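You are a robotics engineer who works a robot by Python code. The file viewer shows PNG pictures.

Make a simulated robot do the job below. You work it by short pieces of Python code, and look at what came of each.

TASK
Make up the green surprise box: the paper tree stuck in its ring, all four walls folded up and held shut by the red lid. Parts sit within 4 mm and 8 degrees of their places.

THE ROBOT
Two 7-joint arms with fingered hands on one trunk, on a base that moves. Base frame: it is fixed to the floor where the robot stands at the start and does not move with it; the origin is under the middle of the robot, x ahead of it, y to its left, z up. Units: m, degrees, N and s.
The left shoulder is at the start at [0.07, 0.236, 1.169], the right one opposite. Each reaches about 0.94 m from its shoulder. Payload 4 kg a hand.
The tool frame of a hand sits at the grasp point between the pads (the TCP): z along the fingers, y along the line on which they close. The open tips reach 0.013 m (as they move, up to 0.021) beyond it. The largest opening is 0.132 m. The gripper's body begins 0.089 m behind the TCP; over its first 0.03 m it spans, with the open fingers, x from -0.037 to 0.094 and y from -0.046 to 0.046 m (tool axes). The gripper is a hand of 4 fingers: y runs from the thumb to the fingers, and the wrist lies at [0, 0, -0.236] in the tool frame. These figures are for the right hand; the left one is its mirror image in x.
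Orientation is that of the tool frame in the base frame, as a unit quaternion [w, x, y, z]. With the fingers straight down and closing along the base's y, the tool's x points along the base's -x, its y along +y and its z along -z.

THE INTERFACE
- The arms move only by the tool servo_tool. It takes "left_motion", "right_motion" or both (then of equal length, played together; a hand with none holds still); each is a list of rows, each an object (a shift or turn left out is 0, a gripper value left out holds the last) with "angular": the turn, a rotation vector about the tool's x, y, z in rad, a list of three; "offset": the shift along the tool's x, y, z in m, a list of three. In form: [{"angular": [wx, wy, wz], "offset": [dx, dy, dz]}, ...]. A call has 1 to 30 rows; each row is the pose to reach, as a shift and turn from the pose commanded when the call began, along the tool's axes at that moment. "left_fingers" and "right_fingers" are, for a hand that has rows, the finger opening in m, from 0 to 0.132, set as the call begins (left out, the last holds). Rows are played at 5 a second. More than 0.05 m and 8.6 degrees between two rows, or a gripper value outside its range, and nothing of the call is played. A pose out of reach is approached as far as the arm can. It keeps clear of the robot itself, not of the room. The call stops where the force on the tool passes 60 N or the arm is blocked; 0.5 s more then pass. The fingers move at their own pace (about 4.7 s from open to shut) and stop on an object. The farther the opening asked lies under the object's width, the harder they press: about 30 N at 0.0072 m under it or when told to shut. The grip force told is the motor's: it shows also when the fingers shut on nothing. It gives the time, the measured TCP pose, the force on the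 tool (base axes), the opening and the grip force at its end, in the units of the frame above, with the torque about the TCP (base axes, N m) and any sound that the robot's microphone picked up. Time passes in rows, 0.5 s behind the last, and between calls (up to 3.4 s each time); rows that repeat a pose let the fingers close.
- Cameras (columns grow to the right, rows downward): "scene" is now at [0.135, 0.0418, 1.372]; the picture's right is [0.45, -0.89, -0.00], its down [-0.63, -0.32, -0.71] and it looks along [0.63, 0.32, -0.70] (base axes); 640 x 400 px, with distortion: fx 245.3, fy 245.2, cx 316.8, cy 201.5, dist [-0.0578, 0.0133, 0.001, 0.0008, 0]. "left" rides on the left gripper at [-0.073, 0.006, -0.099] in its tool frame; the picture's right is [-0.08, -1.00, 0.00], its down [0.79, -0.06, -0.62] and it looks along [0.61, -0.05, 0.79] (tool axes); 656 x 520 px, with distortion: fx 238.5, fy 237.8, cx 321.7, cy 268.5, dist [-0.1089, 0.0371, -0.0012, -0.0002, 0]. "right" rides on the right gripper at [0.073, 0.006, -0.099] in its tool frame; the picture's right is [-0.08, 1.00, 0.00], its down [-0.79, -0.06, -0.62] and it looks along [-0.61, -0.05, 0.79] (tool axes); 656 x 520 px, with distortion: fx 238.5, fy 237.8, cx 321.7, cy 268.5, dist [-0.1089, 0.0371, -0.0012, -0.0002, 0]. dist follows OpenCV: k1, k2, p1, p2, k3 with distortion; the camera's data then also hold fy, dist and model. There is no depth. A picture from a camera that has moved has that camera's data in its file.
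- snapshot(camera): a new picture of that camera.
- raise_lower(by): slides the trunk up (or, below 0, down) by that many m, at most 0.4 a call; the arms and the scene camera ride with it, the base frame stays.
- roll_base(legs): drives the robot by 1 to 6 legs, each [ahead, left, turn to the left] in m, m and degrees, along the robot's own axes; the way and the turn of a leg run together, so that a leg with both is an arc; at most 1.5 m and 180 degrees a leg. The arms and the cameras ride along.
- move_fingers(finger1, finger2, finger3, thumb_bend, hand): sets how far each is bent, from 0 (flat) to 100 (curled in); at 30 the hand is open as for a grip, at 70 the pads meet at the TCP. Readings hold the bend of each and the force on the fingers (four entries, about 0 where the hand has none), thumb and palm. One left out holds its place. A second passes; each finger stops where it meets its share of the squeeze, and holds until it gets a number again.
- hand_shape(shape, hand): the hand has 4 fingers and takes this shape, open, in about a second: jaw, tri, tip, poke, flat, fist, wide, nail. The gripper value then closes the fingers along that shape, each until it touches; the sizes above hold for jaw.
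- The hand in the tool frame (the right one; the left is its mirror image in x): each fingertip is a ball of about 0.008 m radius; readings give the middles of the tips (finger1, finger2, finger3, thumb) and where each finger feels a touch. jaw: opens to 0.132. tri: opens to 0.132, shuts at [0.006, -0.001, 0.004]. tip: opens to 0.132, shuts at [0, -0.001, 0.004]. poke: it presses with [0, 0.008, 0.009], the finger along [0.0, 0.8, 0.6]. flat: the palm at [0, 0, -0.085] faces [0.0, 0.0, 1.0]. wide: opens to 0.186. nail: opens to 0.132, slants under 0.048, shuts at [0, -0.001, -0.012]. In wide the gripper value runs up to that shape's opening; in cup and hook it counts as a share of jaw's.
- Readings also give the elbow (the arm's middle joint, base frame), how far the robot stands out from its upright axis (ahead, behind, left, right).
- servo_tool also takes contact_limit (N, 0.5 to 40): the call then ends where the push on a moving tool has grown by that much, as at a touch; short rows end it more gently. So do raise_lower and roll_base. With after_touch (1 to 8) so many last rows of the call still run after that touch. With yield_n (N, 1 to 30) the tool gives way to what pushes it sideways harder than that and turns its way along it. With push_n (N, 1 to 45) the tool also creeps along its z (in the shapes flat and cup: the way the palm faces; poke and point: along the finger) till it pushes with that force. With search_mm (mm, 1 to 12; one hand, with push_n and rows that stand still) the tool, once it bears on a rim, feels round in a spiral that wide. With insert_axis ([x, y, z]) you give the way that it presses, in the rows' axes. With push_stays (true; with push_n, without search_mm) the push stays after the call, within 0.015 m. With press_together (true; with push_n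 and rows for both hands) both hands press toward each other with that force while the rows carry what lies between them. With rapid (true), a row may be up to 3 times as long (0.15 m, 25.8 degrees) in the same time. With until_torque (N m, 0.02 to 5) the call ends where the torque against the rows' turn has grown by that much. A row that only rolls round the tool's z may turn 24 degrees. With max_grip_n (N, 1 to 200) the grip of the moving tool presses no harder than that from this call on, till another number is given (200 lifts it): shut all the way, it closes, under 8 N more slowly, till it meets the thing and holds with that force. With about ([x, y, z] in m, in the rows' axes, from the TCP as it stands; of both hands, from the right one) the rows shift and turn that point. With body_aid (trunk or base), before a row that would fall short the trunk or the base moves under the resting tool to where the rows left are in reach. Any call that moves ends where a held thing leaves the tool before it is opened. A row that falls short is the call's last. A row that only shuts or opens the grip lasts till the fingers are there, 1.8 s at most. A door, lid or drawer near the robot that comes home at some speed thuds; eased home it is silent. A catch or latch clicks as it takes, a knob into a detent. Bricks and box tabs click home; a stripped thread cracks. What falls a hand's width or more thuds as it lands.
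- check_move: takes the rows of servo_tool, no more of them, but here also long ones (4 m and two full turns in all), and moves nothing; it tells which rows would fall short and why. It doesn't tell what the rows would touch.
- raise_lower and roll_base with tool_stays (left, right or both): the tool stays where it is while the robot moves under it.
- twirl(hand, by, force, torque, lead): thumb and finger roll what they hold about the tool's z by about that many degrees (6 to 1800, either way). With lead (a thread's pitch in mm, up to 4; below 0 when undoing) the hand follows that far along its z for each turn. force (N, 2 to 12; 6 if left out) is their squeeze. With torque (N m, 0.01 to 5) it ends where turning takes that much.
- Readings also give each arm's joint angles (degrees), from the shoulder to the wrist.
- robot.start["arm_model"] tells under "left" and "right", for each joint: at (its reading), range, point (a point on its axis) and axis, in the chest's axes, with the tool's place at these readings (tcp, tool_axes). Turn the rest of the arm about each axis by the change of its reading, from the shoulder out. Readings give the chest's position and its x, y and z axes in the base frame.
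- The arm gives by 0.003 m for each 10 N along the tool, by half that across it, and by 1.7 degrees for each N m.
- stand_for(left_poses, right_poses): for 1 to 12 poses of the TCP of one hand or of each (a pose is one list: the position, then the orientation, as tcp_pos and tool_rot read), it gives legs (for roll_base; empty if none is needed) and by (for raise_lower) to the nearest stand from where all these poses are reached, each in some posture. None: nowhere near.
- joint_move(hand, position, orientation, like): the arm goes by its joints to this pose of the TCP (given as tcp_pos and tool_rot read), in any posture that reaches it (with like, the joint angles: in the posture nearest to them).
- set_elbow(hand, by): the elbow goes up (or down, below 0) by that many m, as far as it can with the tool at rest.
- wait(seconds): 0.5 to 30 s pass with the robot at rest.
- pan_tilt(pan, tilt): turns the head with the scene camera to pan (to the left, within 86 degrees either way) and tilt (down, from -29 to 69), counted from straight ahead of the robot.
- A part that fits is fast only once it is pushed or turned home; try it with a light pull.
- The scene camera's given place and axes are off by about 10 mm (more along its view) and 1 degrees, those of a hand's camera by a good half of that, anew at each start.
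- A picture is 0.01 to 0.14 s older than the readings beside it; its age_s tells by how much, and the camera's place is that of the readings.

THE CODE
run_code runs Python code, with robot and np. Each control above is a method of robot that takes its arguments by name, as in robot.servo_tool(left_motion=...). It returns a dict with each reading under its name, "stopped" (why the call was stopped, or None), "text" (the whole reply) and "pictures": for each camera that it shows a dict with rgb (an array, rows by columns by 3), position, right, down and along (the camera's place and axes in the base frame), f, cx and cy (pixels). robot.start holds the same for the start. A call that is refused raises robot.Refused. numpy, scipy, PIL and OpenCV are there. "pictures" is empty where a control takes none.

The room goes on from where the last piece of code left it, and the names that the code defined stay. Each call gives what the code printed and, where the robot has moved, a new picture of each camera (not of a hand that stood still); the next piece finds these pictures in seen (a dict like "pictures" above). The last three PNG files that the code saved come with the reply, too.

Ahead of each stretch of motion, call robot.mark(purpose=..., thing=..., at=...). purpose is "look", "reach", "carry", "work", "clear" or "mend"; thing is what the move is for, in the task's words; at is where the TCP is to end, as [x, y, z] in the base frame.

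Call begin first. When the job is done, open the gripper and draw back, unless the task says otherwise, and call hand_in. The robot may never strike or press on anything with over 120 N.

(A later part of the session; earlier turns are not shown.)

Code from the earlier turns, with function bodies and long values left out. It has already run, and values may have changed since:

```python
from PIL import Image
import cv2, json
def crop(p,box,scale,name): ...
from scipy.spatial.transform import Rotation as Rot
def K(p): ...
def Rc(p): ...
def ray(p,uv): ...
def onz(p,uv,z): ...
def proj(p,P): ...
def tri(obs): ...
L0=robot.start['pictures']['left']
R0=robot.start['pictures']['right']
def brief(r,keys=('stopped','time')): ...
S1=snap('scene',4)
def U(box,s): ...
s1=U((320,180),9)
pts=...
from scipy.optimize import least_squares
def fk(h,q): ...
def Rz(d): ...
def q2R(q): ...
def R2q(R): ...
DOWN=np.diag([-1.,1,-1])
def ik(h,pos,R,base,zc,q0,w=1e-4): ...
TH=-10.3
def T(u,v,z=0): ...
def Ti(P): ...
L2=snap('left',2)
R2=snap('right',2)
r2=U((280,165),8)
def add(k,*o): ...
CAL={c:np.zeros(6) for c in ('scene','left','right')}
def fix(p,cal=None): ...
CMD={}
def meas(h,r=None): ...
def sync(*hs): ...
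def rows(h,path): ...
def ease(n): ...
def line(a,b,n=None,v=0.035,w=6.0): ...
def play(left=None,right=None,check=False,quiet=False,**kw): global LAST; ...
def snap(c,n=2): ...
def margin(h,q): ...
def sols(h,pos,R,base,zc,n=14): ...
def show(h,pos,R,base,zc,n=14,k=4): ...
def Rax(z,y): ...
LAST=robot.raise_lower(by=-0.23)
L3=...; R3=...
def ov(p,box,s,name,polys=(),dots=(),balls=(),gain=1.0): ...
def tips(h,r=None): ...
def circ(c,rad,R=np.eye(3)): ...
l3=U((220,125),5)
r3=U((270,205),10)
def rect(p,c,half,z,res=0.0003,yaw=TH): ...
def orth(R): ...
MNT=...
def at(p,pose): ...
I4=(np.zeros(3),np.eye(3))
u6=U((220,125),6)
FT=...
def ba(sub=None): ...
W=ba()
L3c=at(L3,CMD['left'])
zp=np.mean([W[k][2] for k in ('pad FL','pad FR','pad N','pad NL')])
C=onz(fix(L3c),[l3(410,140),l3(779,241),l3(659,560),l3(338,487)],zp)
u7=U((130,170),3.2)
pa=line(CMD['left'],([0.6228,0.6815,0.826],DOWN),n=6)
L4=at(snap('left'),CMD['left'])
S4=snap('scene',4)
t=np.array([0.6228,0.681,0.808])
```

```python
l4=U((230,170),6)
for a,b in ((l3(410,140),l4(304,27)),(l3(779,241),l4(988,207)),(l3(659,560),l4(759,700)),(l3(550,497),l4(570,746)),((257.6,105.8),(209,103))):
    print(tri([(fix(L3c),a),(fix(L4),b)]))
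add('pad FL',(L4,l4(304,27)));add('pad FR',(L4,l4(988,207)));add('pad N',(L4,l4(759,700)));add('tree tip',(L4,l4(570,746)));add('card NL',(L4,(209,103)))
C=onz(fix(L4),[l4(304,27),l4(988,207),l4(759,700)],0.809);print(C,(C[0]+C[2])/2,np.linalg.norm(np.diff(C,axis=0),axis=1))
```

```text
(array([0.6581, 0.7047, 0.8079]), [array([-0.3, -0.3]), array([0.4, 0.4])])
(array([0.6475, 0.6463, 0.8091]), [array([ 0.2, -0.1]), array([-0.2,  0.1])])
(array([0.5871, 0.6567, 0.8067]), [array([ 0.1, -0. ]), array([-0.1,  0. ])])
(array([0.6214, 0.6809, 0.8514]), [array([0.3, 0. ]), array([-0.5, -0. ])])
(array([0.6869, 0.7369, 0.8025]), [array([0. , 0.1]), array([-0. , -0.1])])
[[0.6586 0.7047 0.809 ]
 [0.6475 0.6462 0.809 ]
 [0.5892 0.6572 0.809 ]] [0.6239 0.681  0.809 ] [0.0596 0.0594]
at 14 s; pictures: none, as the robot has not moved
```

```python
g=([0.6228,0.6813,0.8237],DOWN)
r=play(left=[g]*6,left_fingers=0.024,max_grip_n=4)
print(r['text'])
L5=at(snap('left'),CMD['left'])
ov(L5,(230,170,430,350),6,'a.png',polys=[circ(t,.017)],dots=[t+[0,0,.045]],gain=1.4)
```

```text
{'stopped': None, 'time': 15.5}
left [0.6199, 0.6809, 0.8242] [-0.001, 0.0, 1.0, 0.0] F [0.4, -0.6, 0.5] open 0.0273 grip 4.0 ff [0.0, 1.8, 0.0, 0.0, 2.1, 0.1]
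right [0.4497, 0.0036, 1.1416] [-0.001, 0.0, 1.0, 0.0] F [-0.4, -0.1, -0.2] open 0.132 grip 0.0 ff [0.0, 0.1, 0.0, 0.1, 0.0, 0.0]
base [0.0978, 0.3706, -0.1] chest [0.1043, 0.3684, 1.1879] head [26.9, 44.6] out [0.621, 0.288, 0.527, 0.558]
left_mean force: [0.05, -0.02, -0.06]
right_mean force: [0.12, -0.01, 0.22]
time: 15.5
left_tcp_pos: [0.6199, 0.6809, 0.8242]
left_tool_rot: [-0.001, 0.0, 1.0, 0.0]
left_wrist_force: [0.4, -0.6, 0.5]
left_mean force: [0.05, -0.02, -0.06]
left_torque: [0.03, 0.0, -0.02]
left_opening: 0.0273
left_grasp_force: 4.0
left_shape: jaw
left_bend: [64.0, 61.0, 64.0, 61.0]
left_finger forces: [0.0, 1.8, 0.0, 0.0, 2.1, 0.1]
left_fingertips: [[-0.0233, 0.0198, 0.0042], [-0.0004, 0.0215, 0.0048], [0.0233, 0.0183, 0.0039], [0.0001, -0.0232, 0.0028]]
left_touch: [-, [0.0007, 0.0158, 0.007], -, [-0.0002, -0.0155, 0.0074]]
left_joint angles: [-59.4, 140.7, 32.5, 103.9, -49.3, 14.4, -122.1]
left_elbow: [0.4245, 0.8092, 1.3062]
right_tcp_pos: [0.4497, 0.0036, 1.1416]
right_tool_rot: [-0.001, 0.0, 1.0, 0.0]
right_wrist_force: [-0.4, -0.1, -0.2]
right_mean force: [0.12, -0.01, 0.22]
right_torque: [0.01, -0.03, -0.03]
right_opening: 0.132
right_grasp_force: 0.0
right_shape: jaw
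right_bend: [30.0, 30.0, 30.0, 30.0]
right_finger forces: [0.0, 0.1, 0.0, 0.1, 0.0, 0.0]
right_fingertips: [[0.0229, 0.0749, 0.0049], [0.0006, 0.0735, 0.0051], [-0.0231, 0.0744, 0.0046], [0.0001, -0.0748, 0.0042]]
right_joint angles: [7.5, 135.0, 18.4, 125.7, -78.3, 50.3, 45.8]
right_elbow: [0.1672, -0.1066, 1.4432]
left joints allow a turn about the tool's z of: [50.0, -290.0]
trunk travel left (down, up): [-0.668, 0.272]
robot x, y, heading: [0.0978, 0.3706, -0.1]
stands out: [0.621, 0.288, 0.527, 0.558]
chest position: [0.1043, 0.3684, 1.1879]
chest axes: [[1.0, -0.0003, -0.0027], [0.0003, 1.0, 0.0002], [0.0027, -0.0002, 1.0]]
head pan, tilt: [26.9, 44.6]
at 16 s; pictures: scene, left, a.png
```

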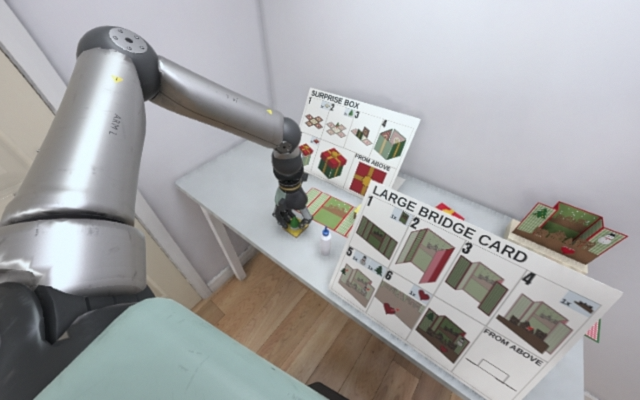

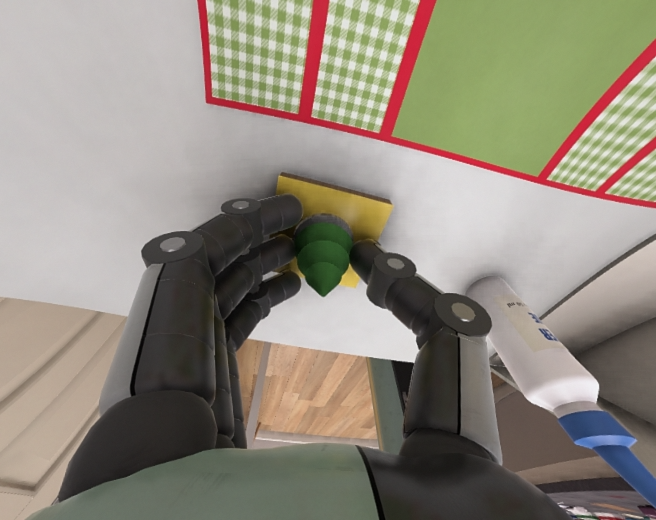

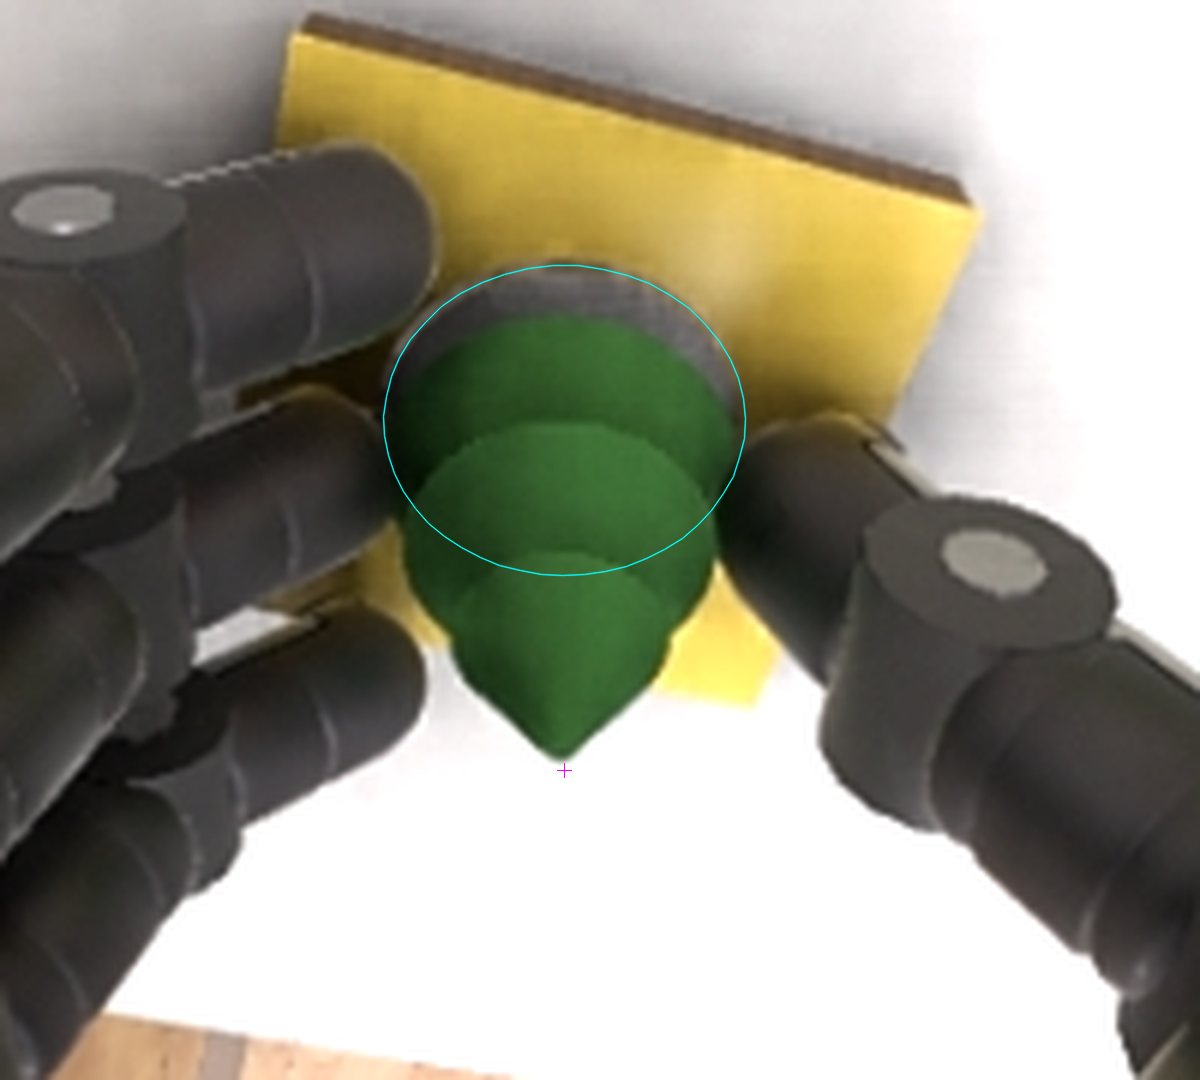

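```python
robot.mark(purpose='carry',thing='paper tree',at=[0.70,0.0,0.82])
pa=[([0.6228,0.6813,z],DOWN) for z in (0.826,0.830,0.836,0.844,0.852)]
r=play(left=pa)
print(r['left_fingertips'],r.get('left_touch'))
L6=at(snap('left'),CMD['left'])
tt=CMD['left'][0]+[0,0,-.0157]
ov(L6,(230,170,430,350),6,'a.png',polys=[circ(tt,.017)],dots=[tt+[0,0,.045]],gain=1.4)
```

```text
{'stopped': None, 'time': 17.0}
left [0.62, 0.6813, 0.8518] [-0.001, 0.0, 1.0, 0.0] F [-0.2, 0.0, 0.2] open 0.024 grip 3.3 ff [0.1, 1.0, 0.0, 0.1, 1.2, 0.1]
right [0.4497, 0.0038, 1.1416] [-0.001, 0.0, 1.0, 0.0] F [0.4, -0.4, 1.4] open 0.132 grip 0.1 ff [0.0, 0.0, 0.0, 0.0, 0.0, 0.0]
base [0.0978, 0.3706, -0.1] chest [0.1042, 0.3686, 1.1879] head [26.9, 44.6] out [0.62, 0.288, 0.529, 0.558]
[[-0.0227, 0.0167, 0.0042], [-0.0004, 0.02, 0.0055], [0.0231, 0.0183, 0.0043], [-0.0008, -0.0193, 0.0026]] [None, [0.0005, 0.0135, 0.0056], None, [0.0012, -0.0116, 0.004]]
at 17 s; pictures: scene, left, a.png
```

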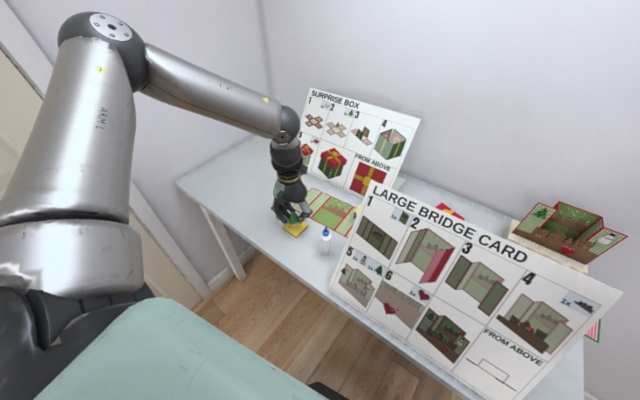

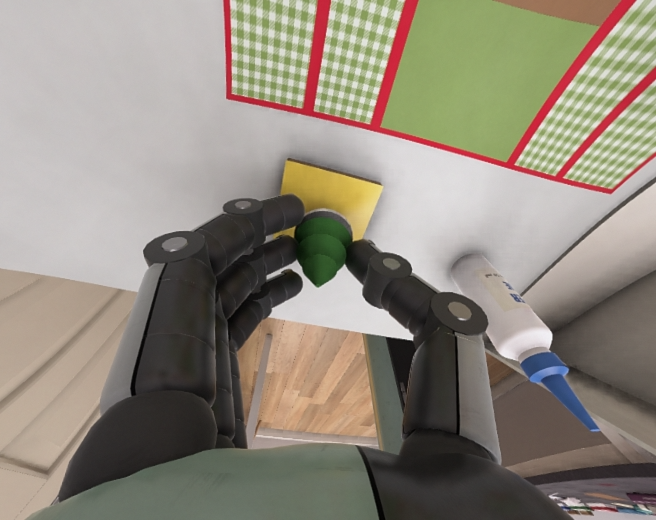

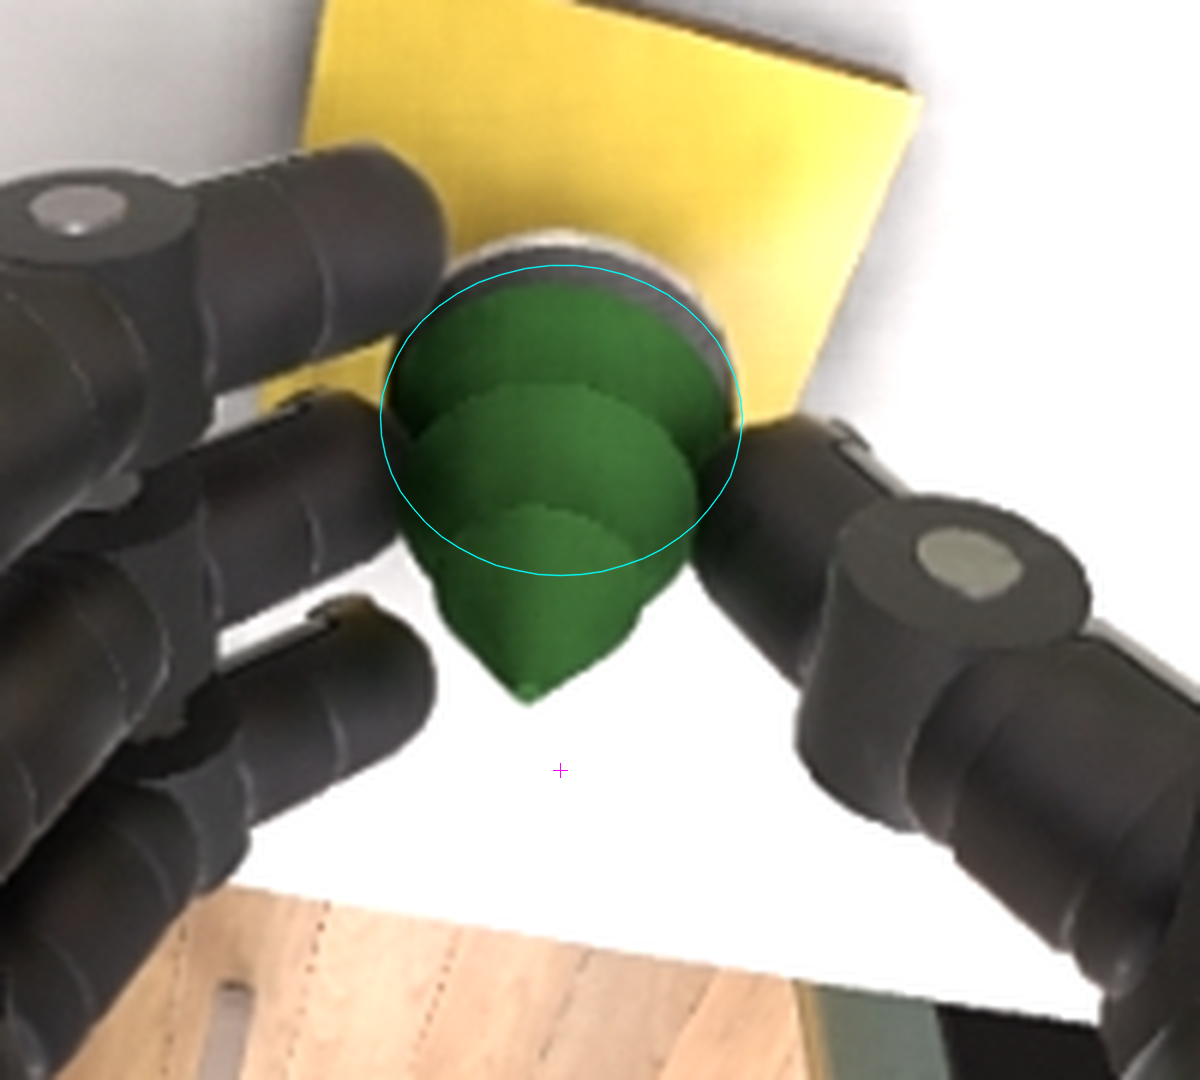

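```python
pa=[([0.6228,0.6813,z],DOWN) for z in (0.852,0.853,0.854,0.855)]
r=play(left=pa,left_fingers=0.018,max_grip_n=6)
print(r['left_fingertips'],r.get('left_touch'))
L7=at(snap('left'),CMD['left'])
tt=CMD['left'][0]+[0,0,-.021]
ov(L7,(230,170,430,350),6,'a.png',polys=[circ(tt,.017)],dots=[tt+[0,0,.044]],gain=1.4)
```

```text
{'stopped': None, 'time': 18.3}
left [0.6213, 0.6813, 0.8549] [-0.001, 0.0, 1.0, 0.0] F [-0.1, 0.7, -1.1] open 0.0214 grip 5.8 ff [0.0, 3.2, 0.0, 0.0, 3.1, 0.0]
right [0.4505, 0.0038, 1.1409] [-0.001, 0.0, 1.0, 0.0] F [0.6, 0.2, -0.1] open 0.132 grip 0.0 ff [0.0, 0.0, 0.1, 0.0, 0.0, 0.0]
base [0.0978, 0.3706, -0.1] chest [0.1044, 0.3685, 1.1879] head [26.9, 44.6] out [0.621, 0.288, 0.528, 0.558]
[[-0.0233, 0.0154, 0.0037], [-0.0004, 0.02, 0.0055], [0.0229, 0.0145, 0.0041], [-0.0007, -0.0191, 0.0031]] [None, [-0.0001, 0.0142, 0.0052], None, [-0.0002, -0.0122, 0.004]]
at 18 s; pictures: scene, left, a.png
```

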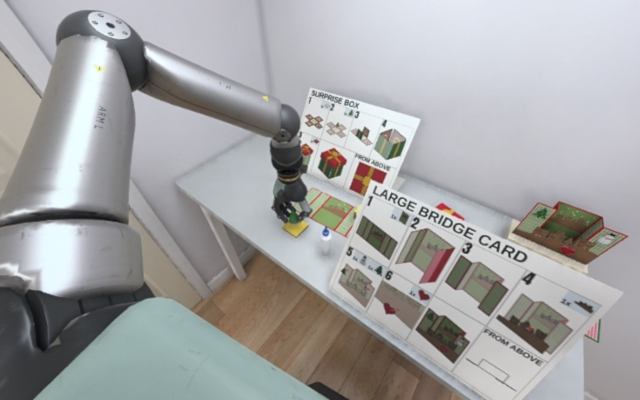

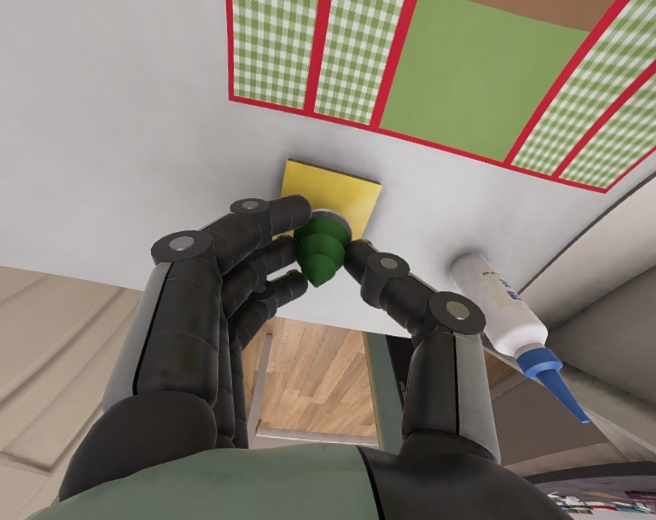

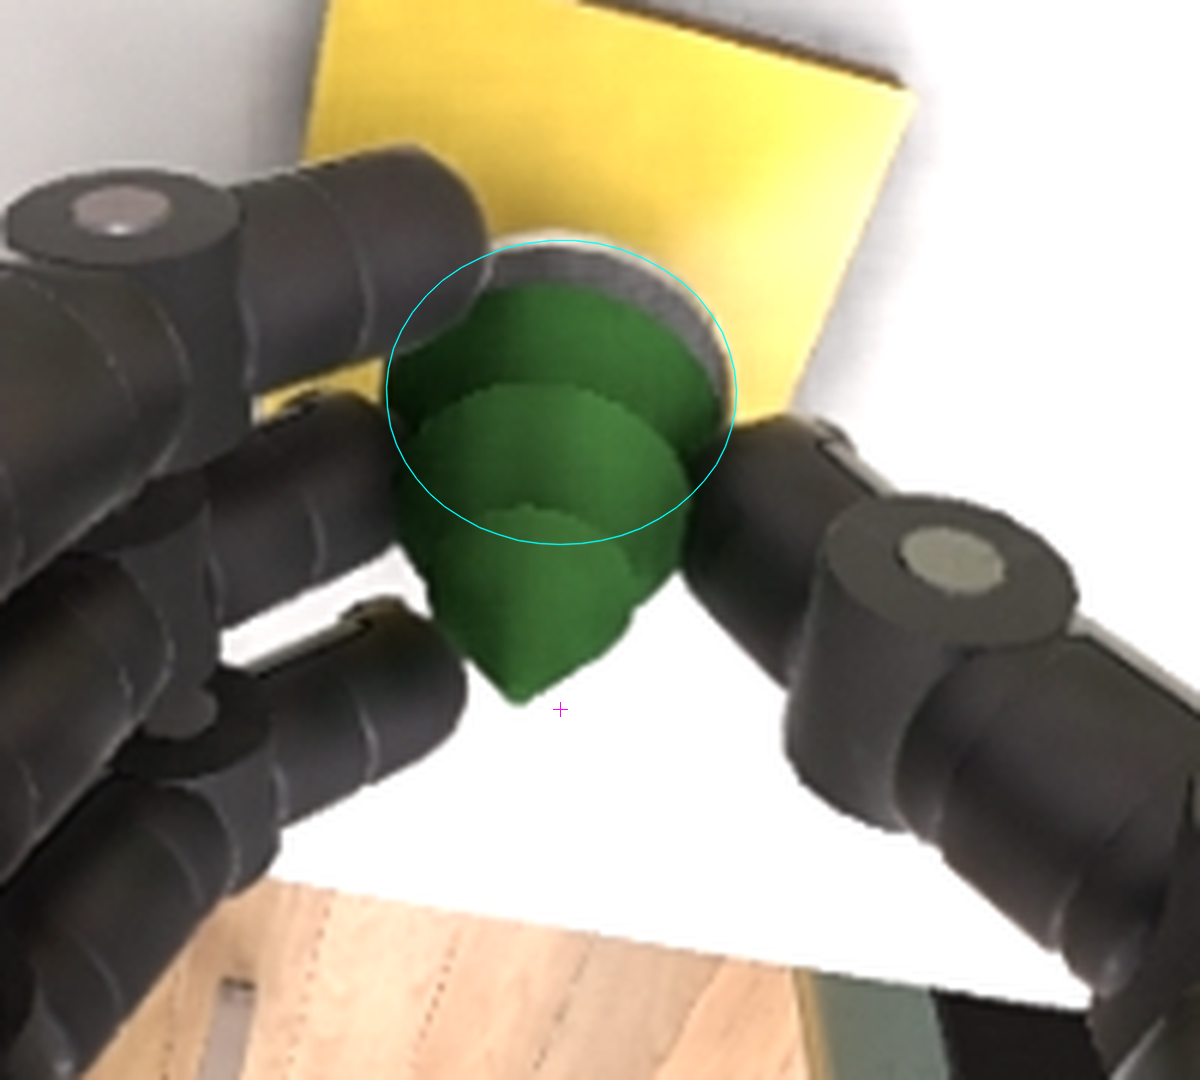

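```python
print('leg',onz(fix(R0),[(403,133),(406,124),(413,124)],0),onz(fix(R0),[(378,221),(381,215),(388,217)],0))
print('base',onz(fix(R0),[(392,84),(452,80),(346,30),(522,3)],0.25))
pa=line(CMD['left'],([0.46,0.725,1.14],DOWN),n=12)
# rise first, draw in later
p0=CMD['left'][0];p1=np.array([0.46,0.725,1.14])
pa=[(np.r_[p0[:2]+(p1-p0)[:2]*s**1.8,p0[2]+(p1-p0)[2]*s],DOWN) for s in ease(12)]
c=play(left=pa,check=True)
if 'short' not in c['text']:
    r=play(left=pa);print(r['left_joint angles'])
```

```text
leg [[0.459  0.002  0.    ]
 [0.4219 0.012  0.    ]
 [0.4234 0.0442 0.    ]] [[ 0.9045 -0.0907  0.    ]
 [ 0.8687 -0.0761  0.    ]
 [ 0.8835 -0.0359  0.    ]]
base [[ 0.2696 -0.1249  0.25  ]
 [ 0.2691  0.0749  0.25  ]
 [ 0.126  -0.2745  0.25  ]
 [ 0.1204  0.2222  0.25  ]]
check: every row is in reach
left fingertips at the last pose, as now bent (base frame): [[0.481, 0.74, 1.136], [0.458, 0.745, 1.135], [0.435, 0.74, 1.136], [0.458, 0.706, 1.137]]
{'stopped': None, 'time': 21.2}
left [0.4567, 0.7245, 1.1392] [-0.001, 0.0, 1.0, 0.0] F [-0.5, -0.4, 1.0] open 0.0214 grip 5.9 ff [0.0, 3.2, 0.0, 0.0, 3.1, 0.1]
right [0.4506, 0.0039, 1.1409] [-0.001, 0.0, 1.0, 0.0] F [-1.1, -0.6, -0.3] open 0.132 grip 0.0 ff [0.0, 0.1, 0.0, 0.1, 0.0, 0.1]
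base [0.0978, 0.3706, -0.1] chest [0.1028, 0.3687, 1.1865] head [26.9, 44.6] out [0.458, 0.288, 0.55, 0.558]
[6.0, 136.7, 18.3, 125.6, -74.8, 50.4, -131.8]
at 21 s; pictures: scene, left
```

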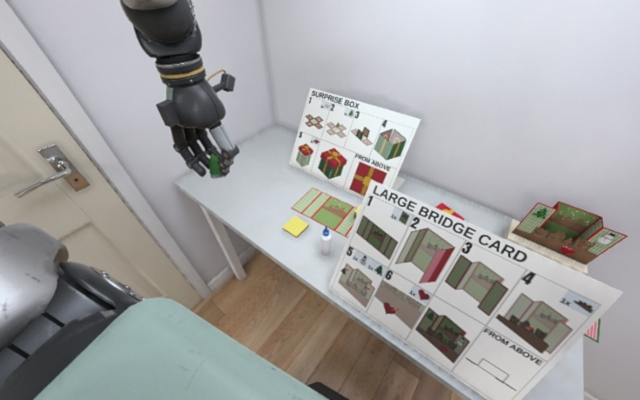

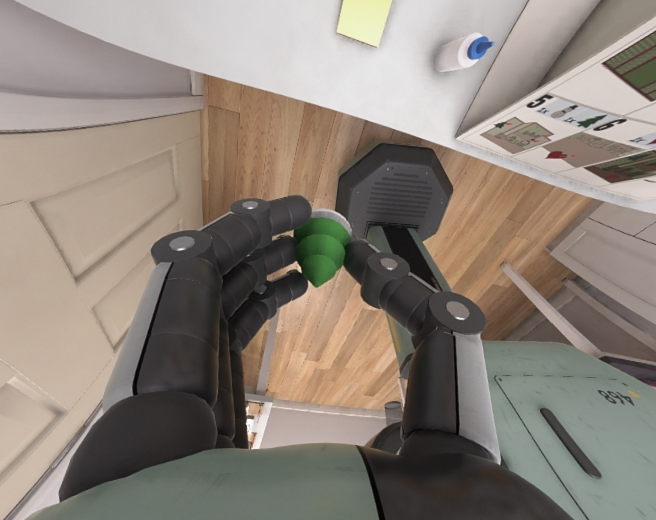

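```python
o=onz(fix(L2),[(489,254),(524,243),(540,277)],0);print(o)
assert o[:,0].max()<-0.35 or o[:,1].max()<-0.68
robot.mark(purpose='carry',thing='paper tree',at=[0.70,0.0,1.14])
LAST=robot.roll_base(legs=[[-0.06,-0.63,0],[0.305,-0.10,0]]);sync();brief(LAST)
```

```text
[[-0.3126 -0.5832  0.    ]
 [-0.194  -0.8129  0.    ]
 [-0.5044 -1.1662  0.    ]]
Traceback (most recent call last):
  File "code23", line 3, in <module>
    assert o[:,0].max()<-0.35 or o[:,1].max()<-0.68
           ^^^^^^^^^^^^^^^^^^^^^^^^^^^^^^^^^^^^^^^^
AssertionError
at 21 s; pictures: none, as the robot has not moved
```

```python
robot.mark(purpose='carry',thing='paper tree',at=[0.70,0.0,1.14])
LAST=robot.roll_base(legs=[[-0.055,-0.62,0],[0.30,-0.11,0]]);sync();brief(LAST)
```

```text
{'stopped': None, 'time': 27.0}
left [0.7019, -0.0014, 1.1409] [-0.001, -0.001, 1.0, 0.0] F [-0.4, 1.0, 0.4] open 0.0214 grip 5.9 ff [0.0, 3.1, 0.0, 0.0, 3.1, 0.1]
right [0.6974, -0.7228, 1.1428] [-0.001, -0.002, 1.0, 0.0] F [-1.2, -0.3, -0.3] open 0.132 grip 0.1 ff [0.0, 0.0, 0.0, 0.0, 0.0, 0.0]
base [0.3472, -0.3613, 0.4] chest [0.3479, -0.359, 1.1868] head [26.9, 44.6] out [0.457, 0.288, 0.55, 0.558]
at 27 s; pictures: scene, right, left
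```

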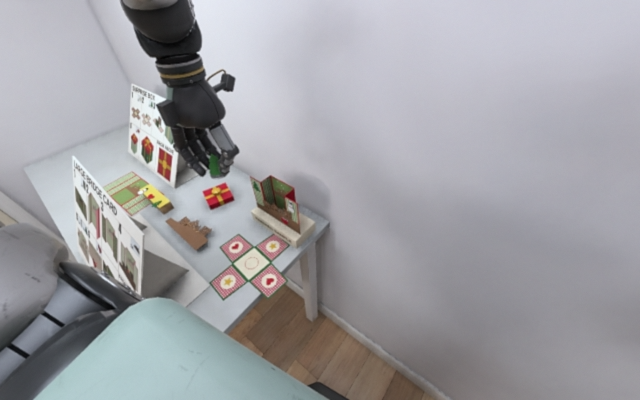

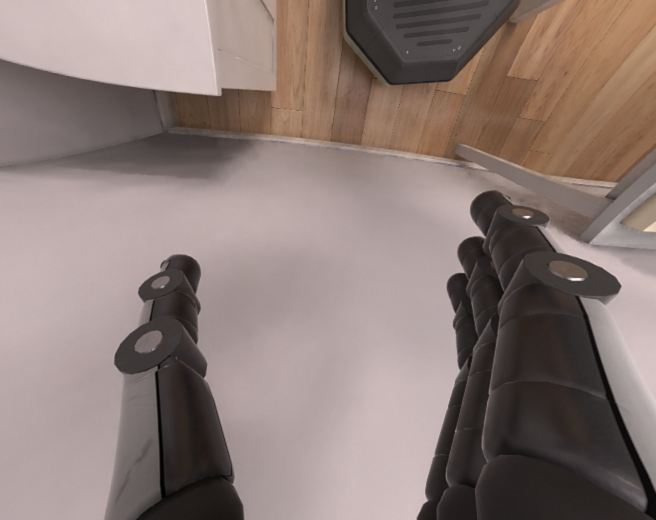

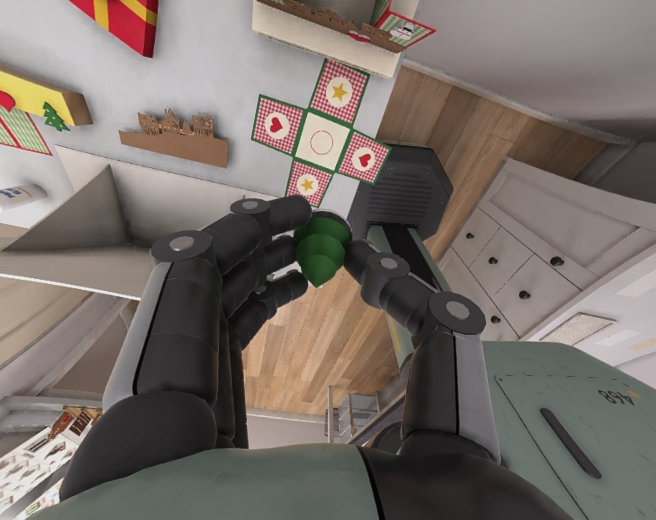

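```python
L8=at(snap('left'),CMD['left']);S8=snap('scene',4)
print(LAST['left_joint angles'])
crop(L8,(240,40,410,220),7,'a.png')
crop(S8,(150,165,340,315),7,'b.png')
Image.fromarray(rect(L8,T(.317,.075),.15,.804)).save('c.png')
```

```text
[6.0, 136.7, 18.4, 125.6, -74.9, 50.4, -131.8]
at 27 s; pictures: a.png, b.png, c.png
```

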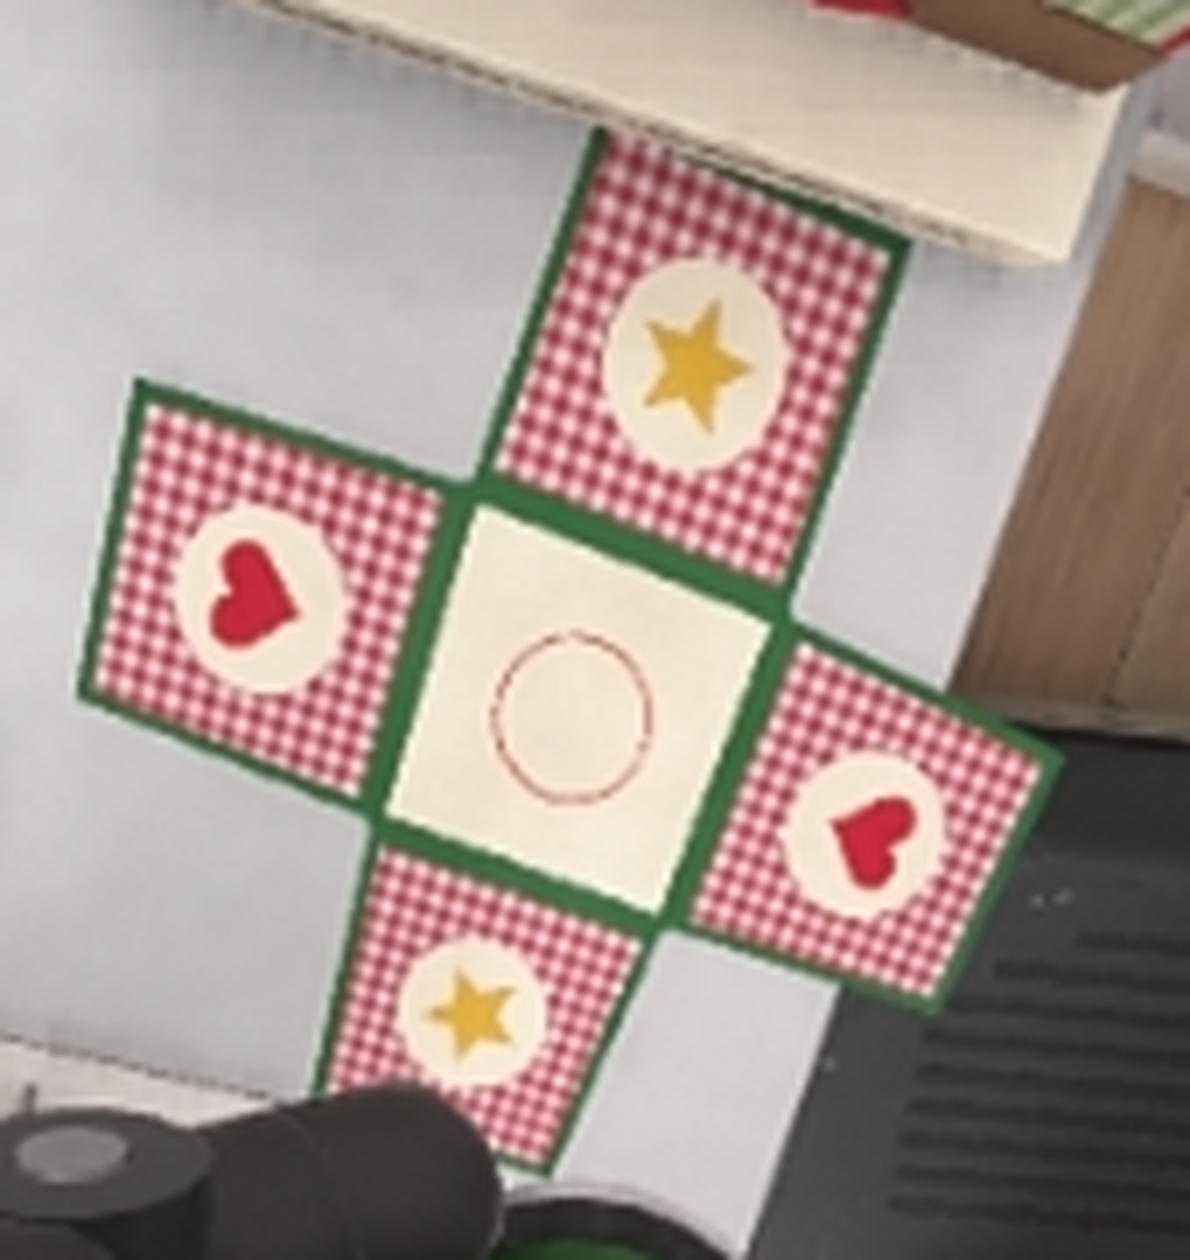

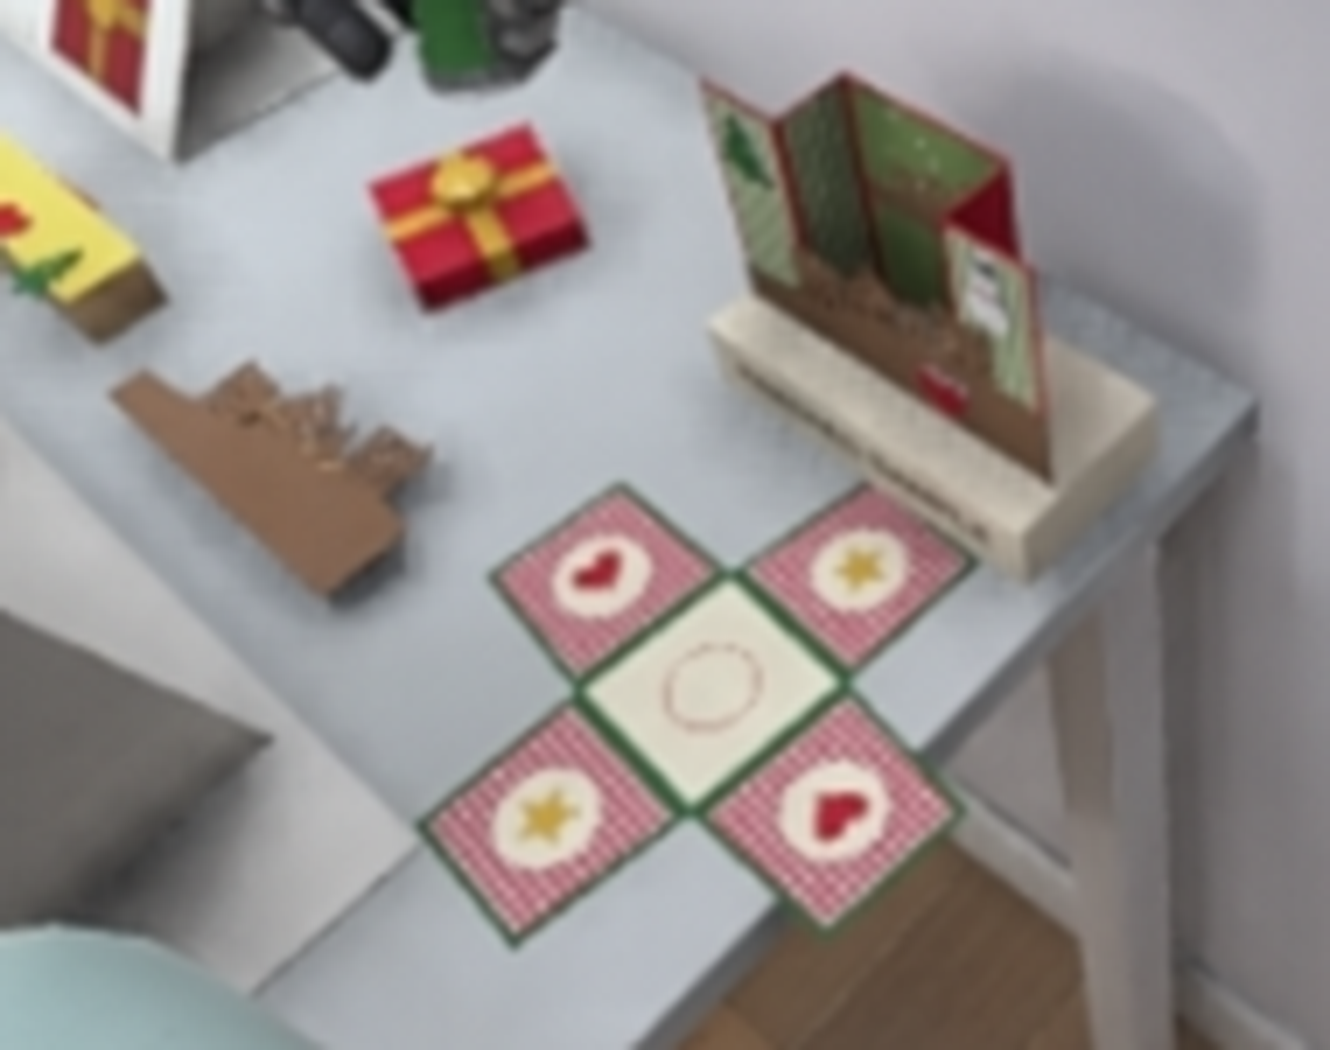

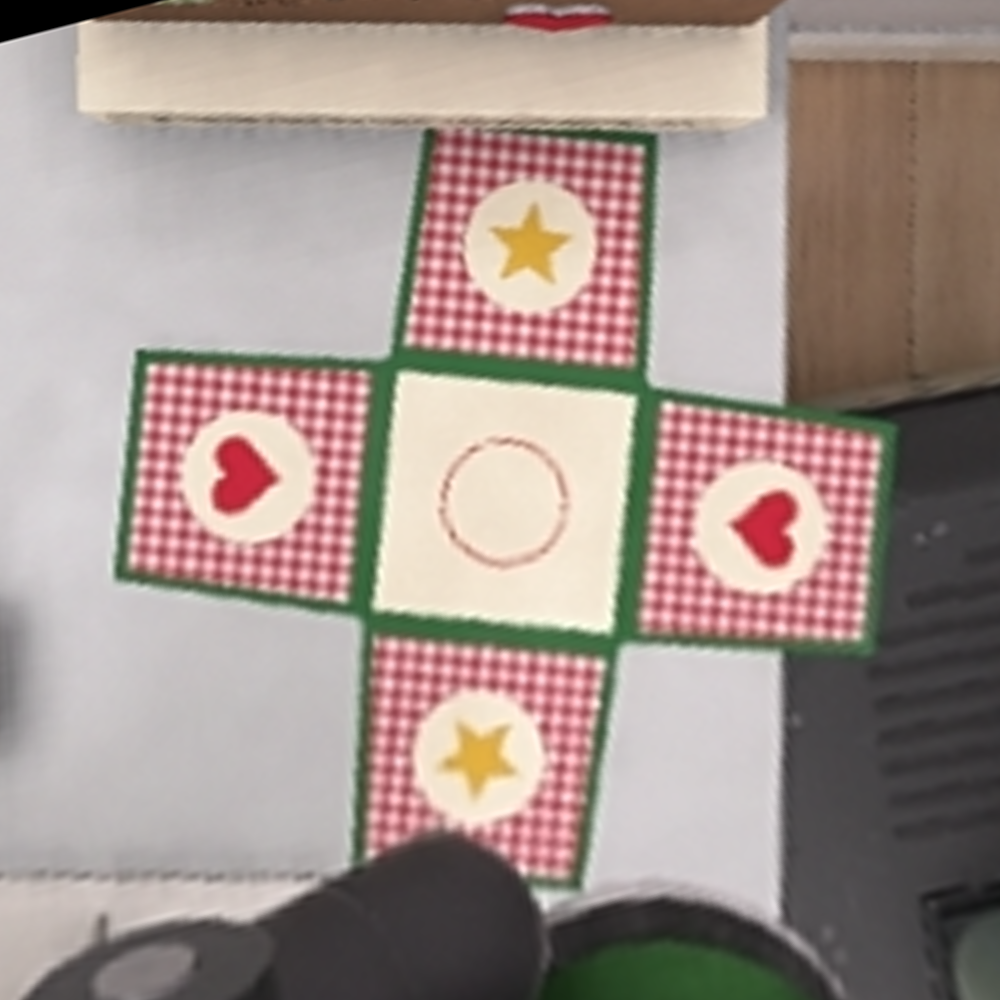

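```python
l8=U((240,40),7);s8=U((150,165),7)
for k,a,b in (('N tipR',(551,1180),(514,948)),('R tipN',(938,1019),(826,940)),('R tipF',(1069,757),(969,812)),('F tipR',(914,241),(979,562)),('L tipF',(136,377),(620,481)),('L tipN',(76,698),(487,577)),('star N',(472,1015),(546,817)),('star F',(694,366),(859,570))):
    add(k,(L8,l8(*a)),(S8,s8(*b)))
add('base C',(L8,l8(572,720)),(S8,s8(712,686)),(R3,r3(599,587)),(R2,r2(386,431)))
add('tab FR',(S8,s8(1258,402)));add('samp topL',(S8,s8(701,78)));add('samp topR',(S8,s8(1034,268)),(L8,(437,30)))
W=ba()
for k in ('base C','N tipR','R tipN','R tipF','F tipR','L tipF','L tipN','tab FR','tab NR','samp topR','card NL'): print(k,W[k],Ti(W[k])[:2])
def onx(p,uv,x):
    d=ray(p,uv);o=p['position'];return o+d*(x-o[0])/d[0]
Lt=fix(at(L7,I4))
print('f1',onx(Lt,(181,243),-.0325),onx(Lt,(249,205),-.0315),'th',onx(Lt,(456,311),-.0115),onx(Lt,(387,263),-.0105))
# tree pose in the tool frame
def treemodel(c,R): return [circ(c,.017,R),circ(c+R@[0,0,-.007],.016,R)]
rim=[l4(*p) for p in ((500,237),(560,228),(620,238),(680,272),(715,315),(731,370),(384,385))]
def f(x):
    R=Rot.from_rotvec([x[3],x[4],0]).as_matrix();c=x[:3];d=ray(Lt,rim);n=R[:,2]
    P=Lt['position']+d*(((c-Lt['position'])@n)/(d@n))[:,None]
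    return np.r_[(np.linalg.norm(P-c,axis=1)-.017)/.0003,(proj(Lt,c-n*.044)-l4(517,702))/.7,c[0]/.001,x[4]/.05]
s=least_squares(f,[0,0,.02,0,0]);print(s.x[:3],np.degrees(s.x[3:]),s.fun)
print(onz(fix(L8),l8(572,720),W['base C'][2]))
```

```text
scene [-0.4284 -0.4433  0.3196] [ 0.0064  0.0045 -0.0231]
left [ 0.2291 -0.5842  0.1554] [0.0006 0.0028 0.002 ]
right [0.2342 0.0766 0.1035] [-0.0025 -0.0023  0.0106]
rms 0.6594057356889398
base C [0.6995 0.001  0.8032] [0.3156 0.0726]
N tipR [ 0.5798 -0.0016  0.8028] [0.1983 0.0486]
R tipN [ 0.6344 -0.1     0.8033] [ 0.2696 -0.0384]
R tipF [ 0.7014 -0.1191  0.8035] [ 0.339  -0.0452]
F tipR [ 0.7998 -0.0633  0.8033] [0.4258 0.0273]
L tipF [0.7641 0.1013 0.8031] [0.3612 0.1828]
L tipN [0.6973 0.1205 0.8029] [0.2921 0.1898]
tab FR [ 0.9347 -0.1261  0.8019] [ 0.5697 -0.0104]
tab NR [ 0.3699 -0.022   0.7979] [-0.0046 -0.0089]
samp topR [ 0.8228 -0.089   0.9695] [0.453  0.0061]
card NL [0.6856 0.737  0.8033] [0.1704 0.7943]
f1 [-0.0325  0.0431 -0.043 ] [-0.0315  0.0312 -0.0121] th [-0.0115 -0.0464 -0.0442] [-0.0105 -0.0273 -0.0161]
[-0.0006  0.0004  0.0224] [ 3.5251 -1.6423] [-0.6606  0.0203  0.4988  0.5565  0.236  -0.5577  0.2272  0.1611 -0.1936 -0.5855 -0.5733]
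[0.6999 0.002  0.8032]
at 27 s; pictures: none, as the robot has not moved
```

```python
BY=-15.7
Rt=Rot.from_rotvec(np.radians([3.5,-0.8,0])).as_matrix();ct=np.array([-0.0004,0.0004,0.0224])
def treepose(c,yaw):
    R=Rz(yaw)@DOWN@Rt.T;return np.array(c)-R@ct,R
goal=treepose([0.6999,0.002,0.8032+0.02],BY)
robot.mark(purpose='carry',thing='paper tree',at=treepose([0.6999,0.002,0.8032],BY)[0].round(4).tolist())
pa=line(CMD['left'],goal,n=12)
c=play(left=pa,check=True)
if 'short' not in c['text']:
    r=play(left=pa);print(r['left_joint angles'],goal[0],R2q(goal[1]))
    L9=at(snap('left'),CMD['left']);S9=snap('scene',4)
    crop(L9,(170,20,480,340),4,'a.png')
    Image.fromarray(rect(L9,[0.6999,0.002],.125,.8032,res=.00025,yaw=BY)).save('b.png')
```

```text
check: every row is in reach
left fingertips at the last pose, as now bent (base frame): [[0.726, 0.008, 0.84], [0.705, 0.019, 0.84], [0.682, 0.021, 0.841], [0.695, -0.018, 0.84]]
{'stopped': None, 'time': 29.9}
left [0.6995, 0.0001, 0.8445] [-0.003, 0.136, 0.99, 0.031] F [-0.1, 0.0, -0.3] open 0.0214 grip 5.6 ff [0.1, 3.1, 0.0, 0.0, 3.3, 0.0]
right [0.6976, -0.7226, 1.1427] [-0.001, -0.002, 1.0, 0.0] F [0.3, -0.2, 0.2] open 0.132 grip 0.0 ff [0.0, 0.1, 0.1, 0.1, 0.0, 0.1]
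base [0.3471, -0.3613, 0.4] chest [0.3484, -0.3588, 1.1868] head [26.9, 44.6] out [0.455, 0.288, 0.593, 0.558]
[-36.1, 127.1, 11.7, 135.6, -51.7, -0.4, -133.9] [0.6993 0.0003 0.8455] [np.float64(-0.0027438442219441033), np.float64(0.13651308118267597), np.float64(0.9901428534245077), np.float64(0.031205444993968583)]
at 30 s; pictures: scene, left, a.png, b.png
```

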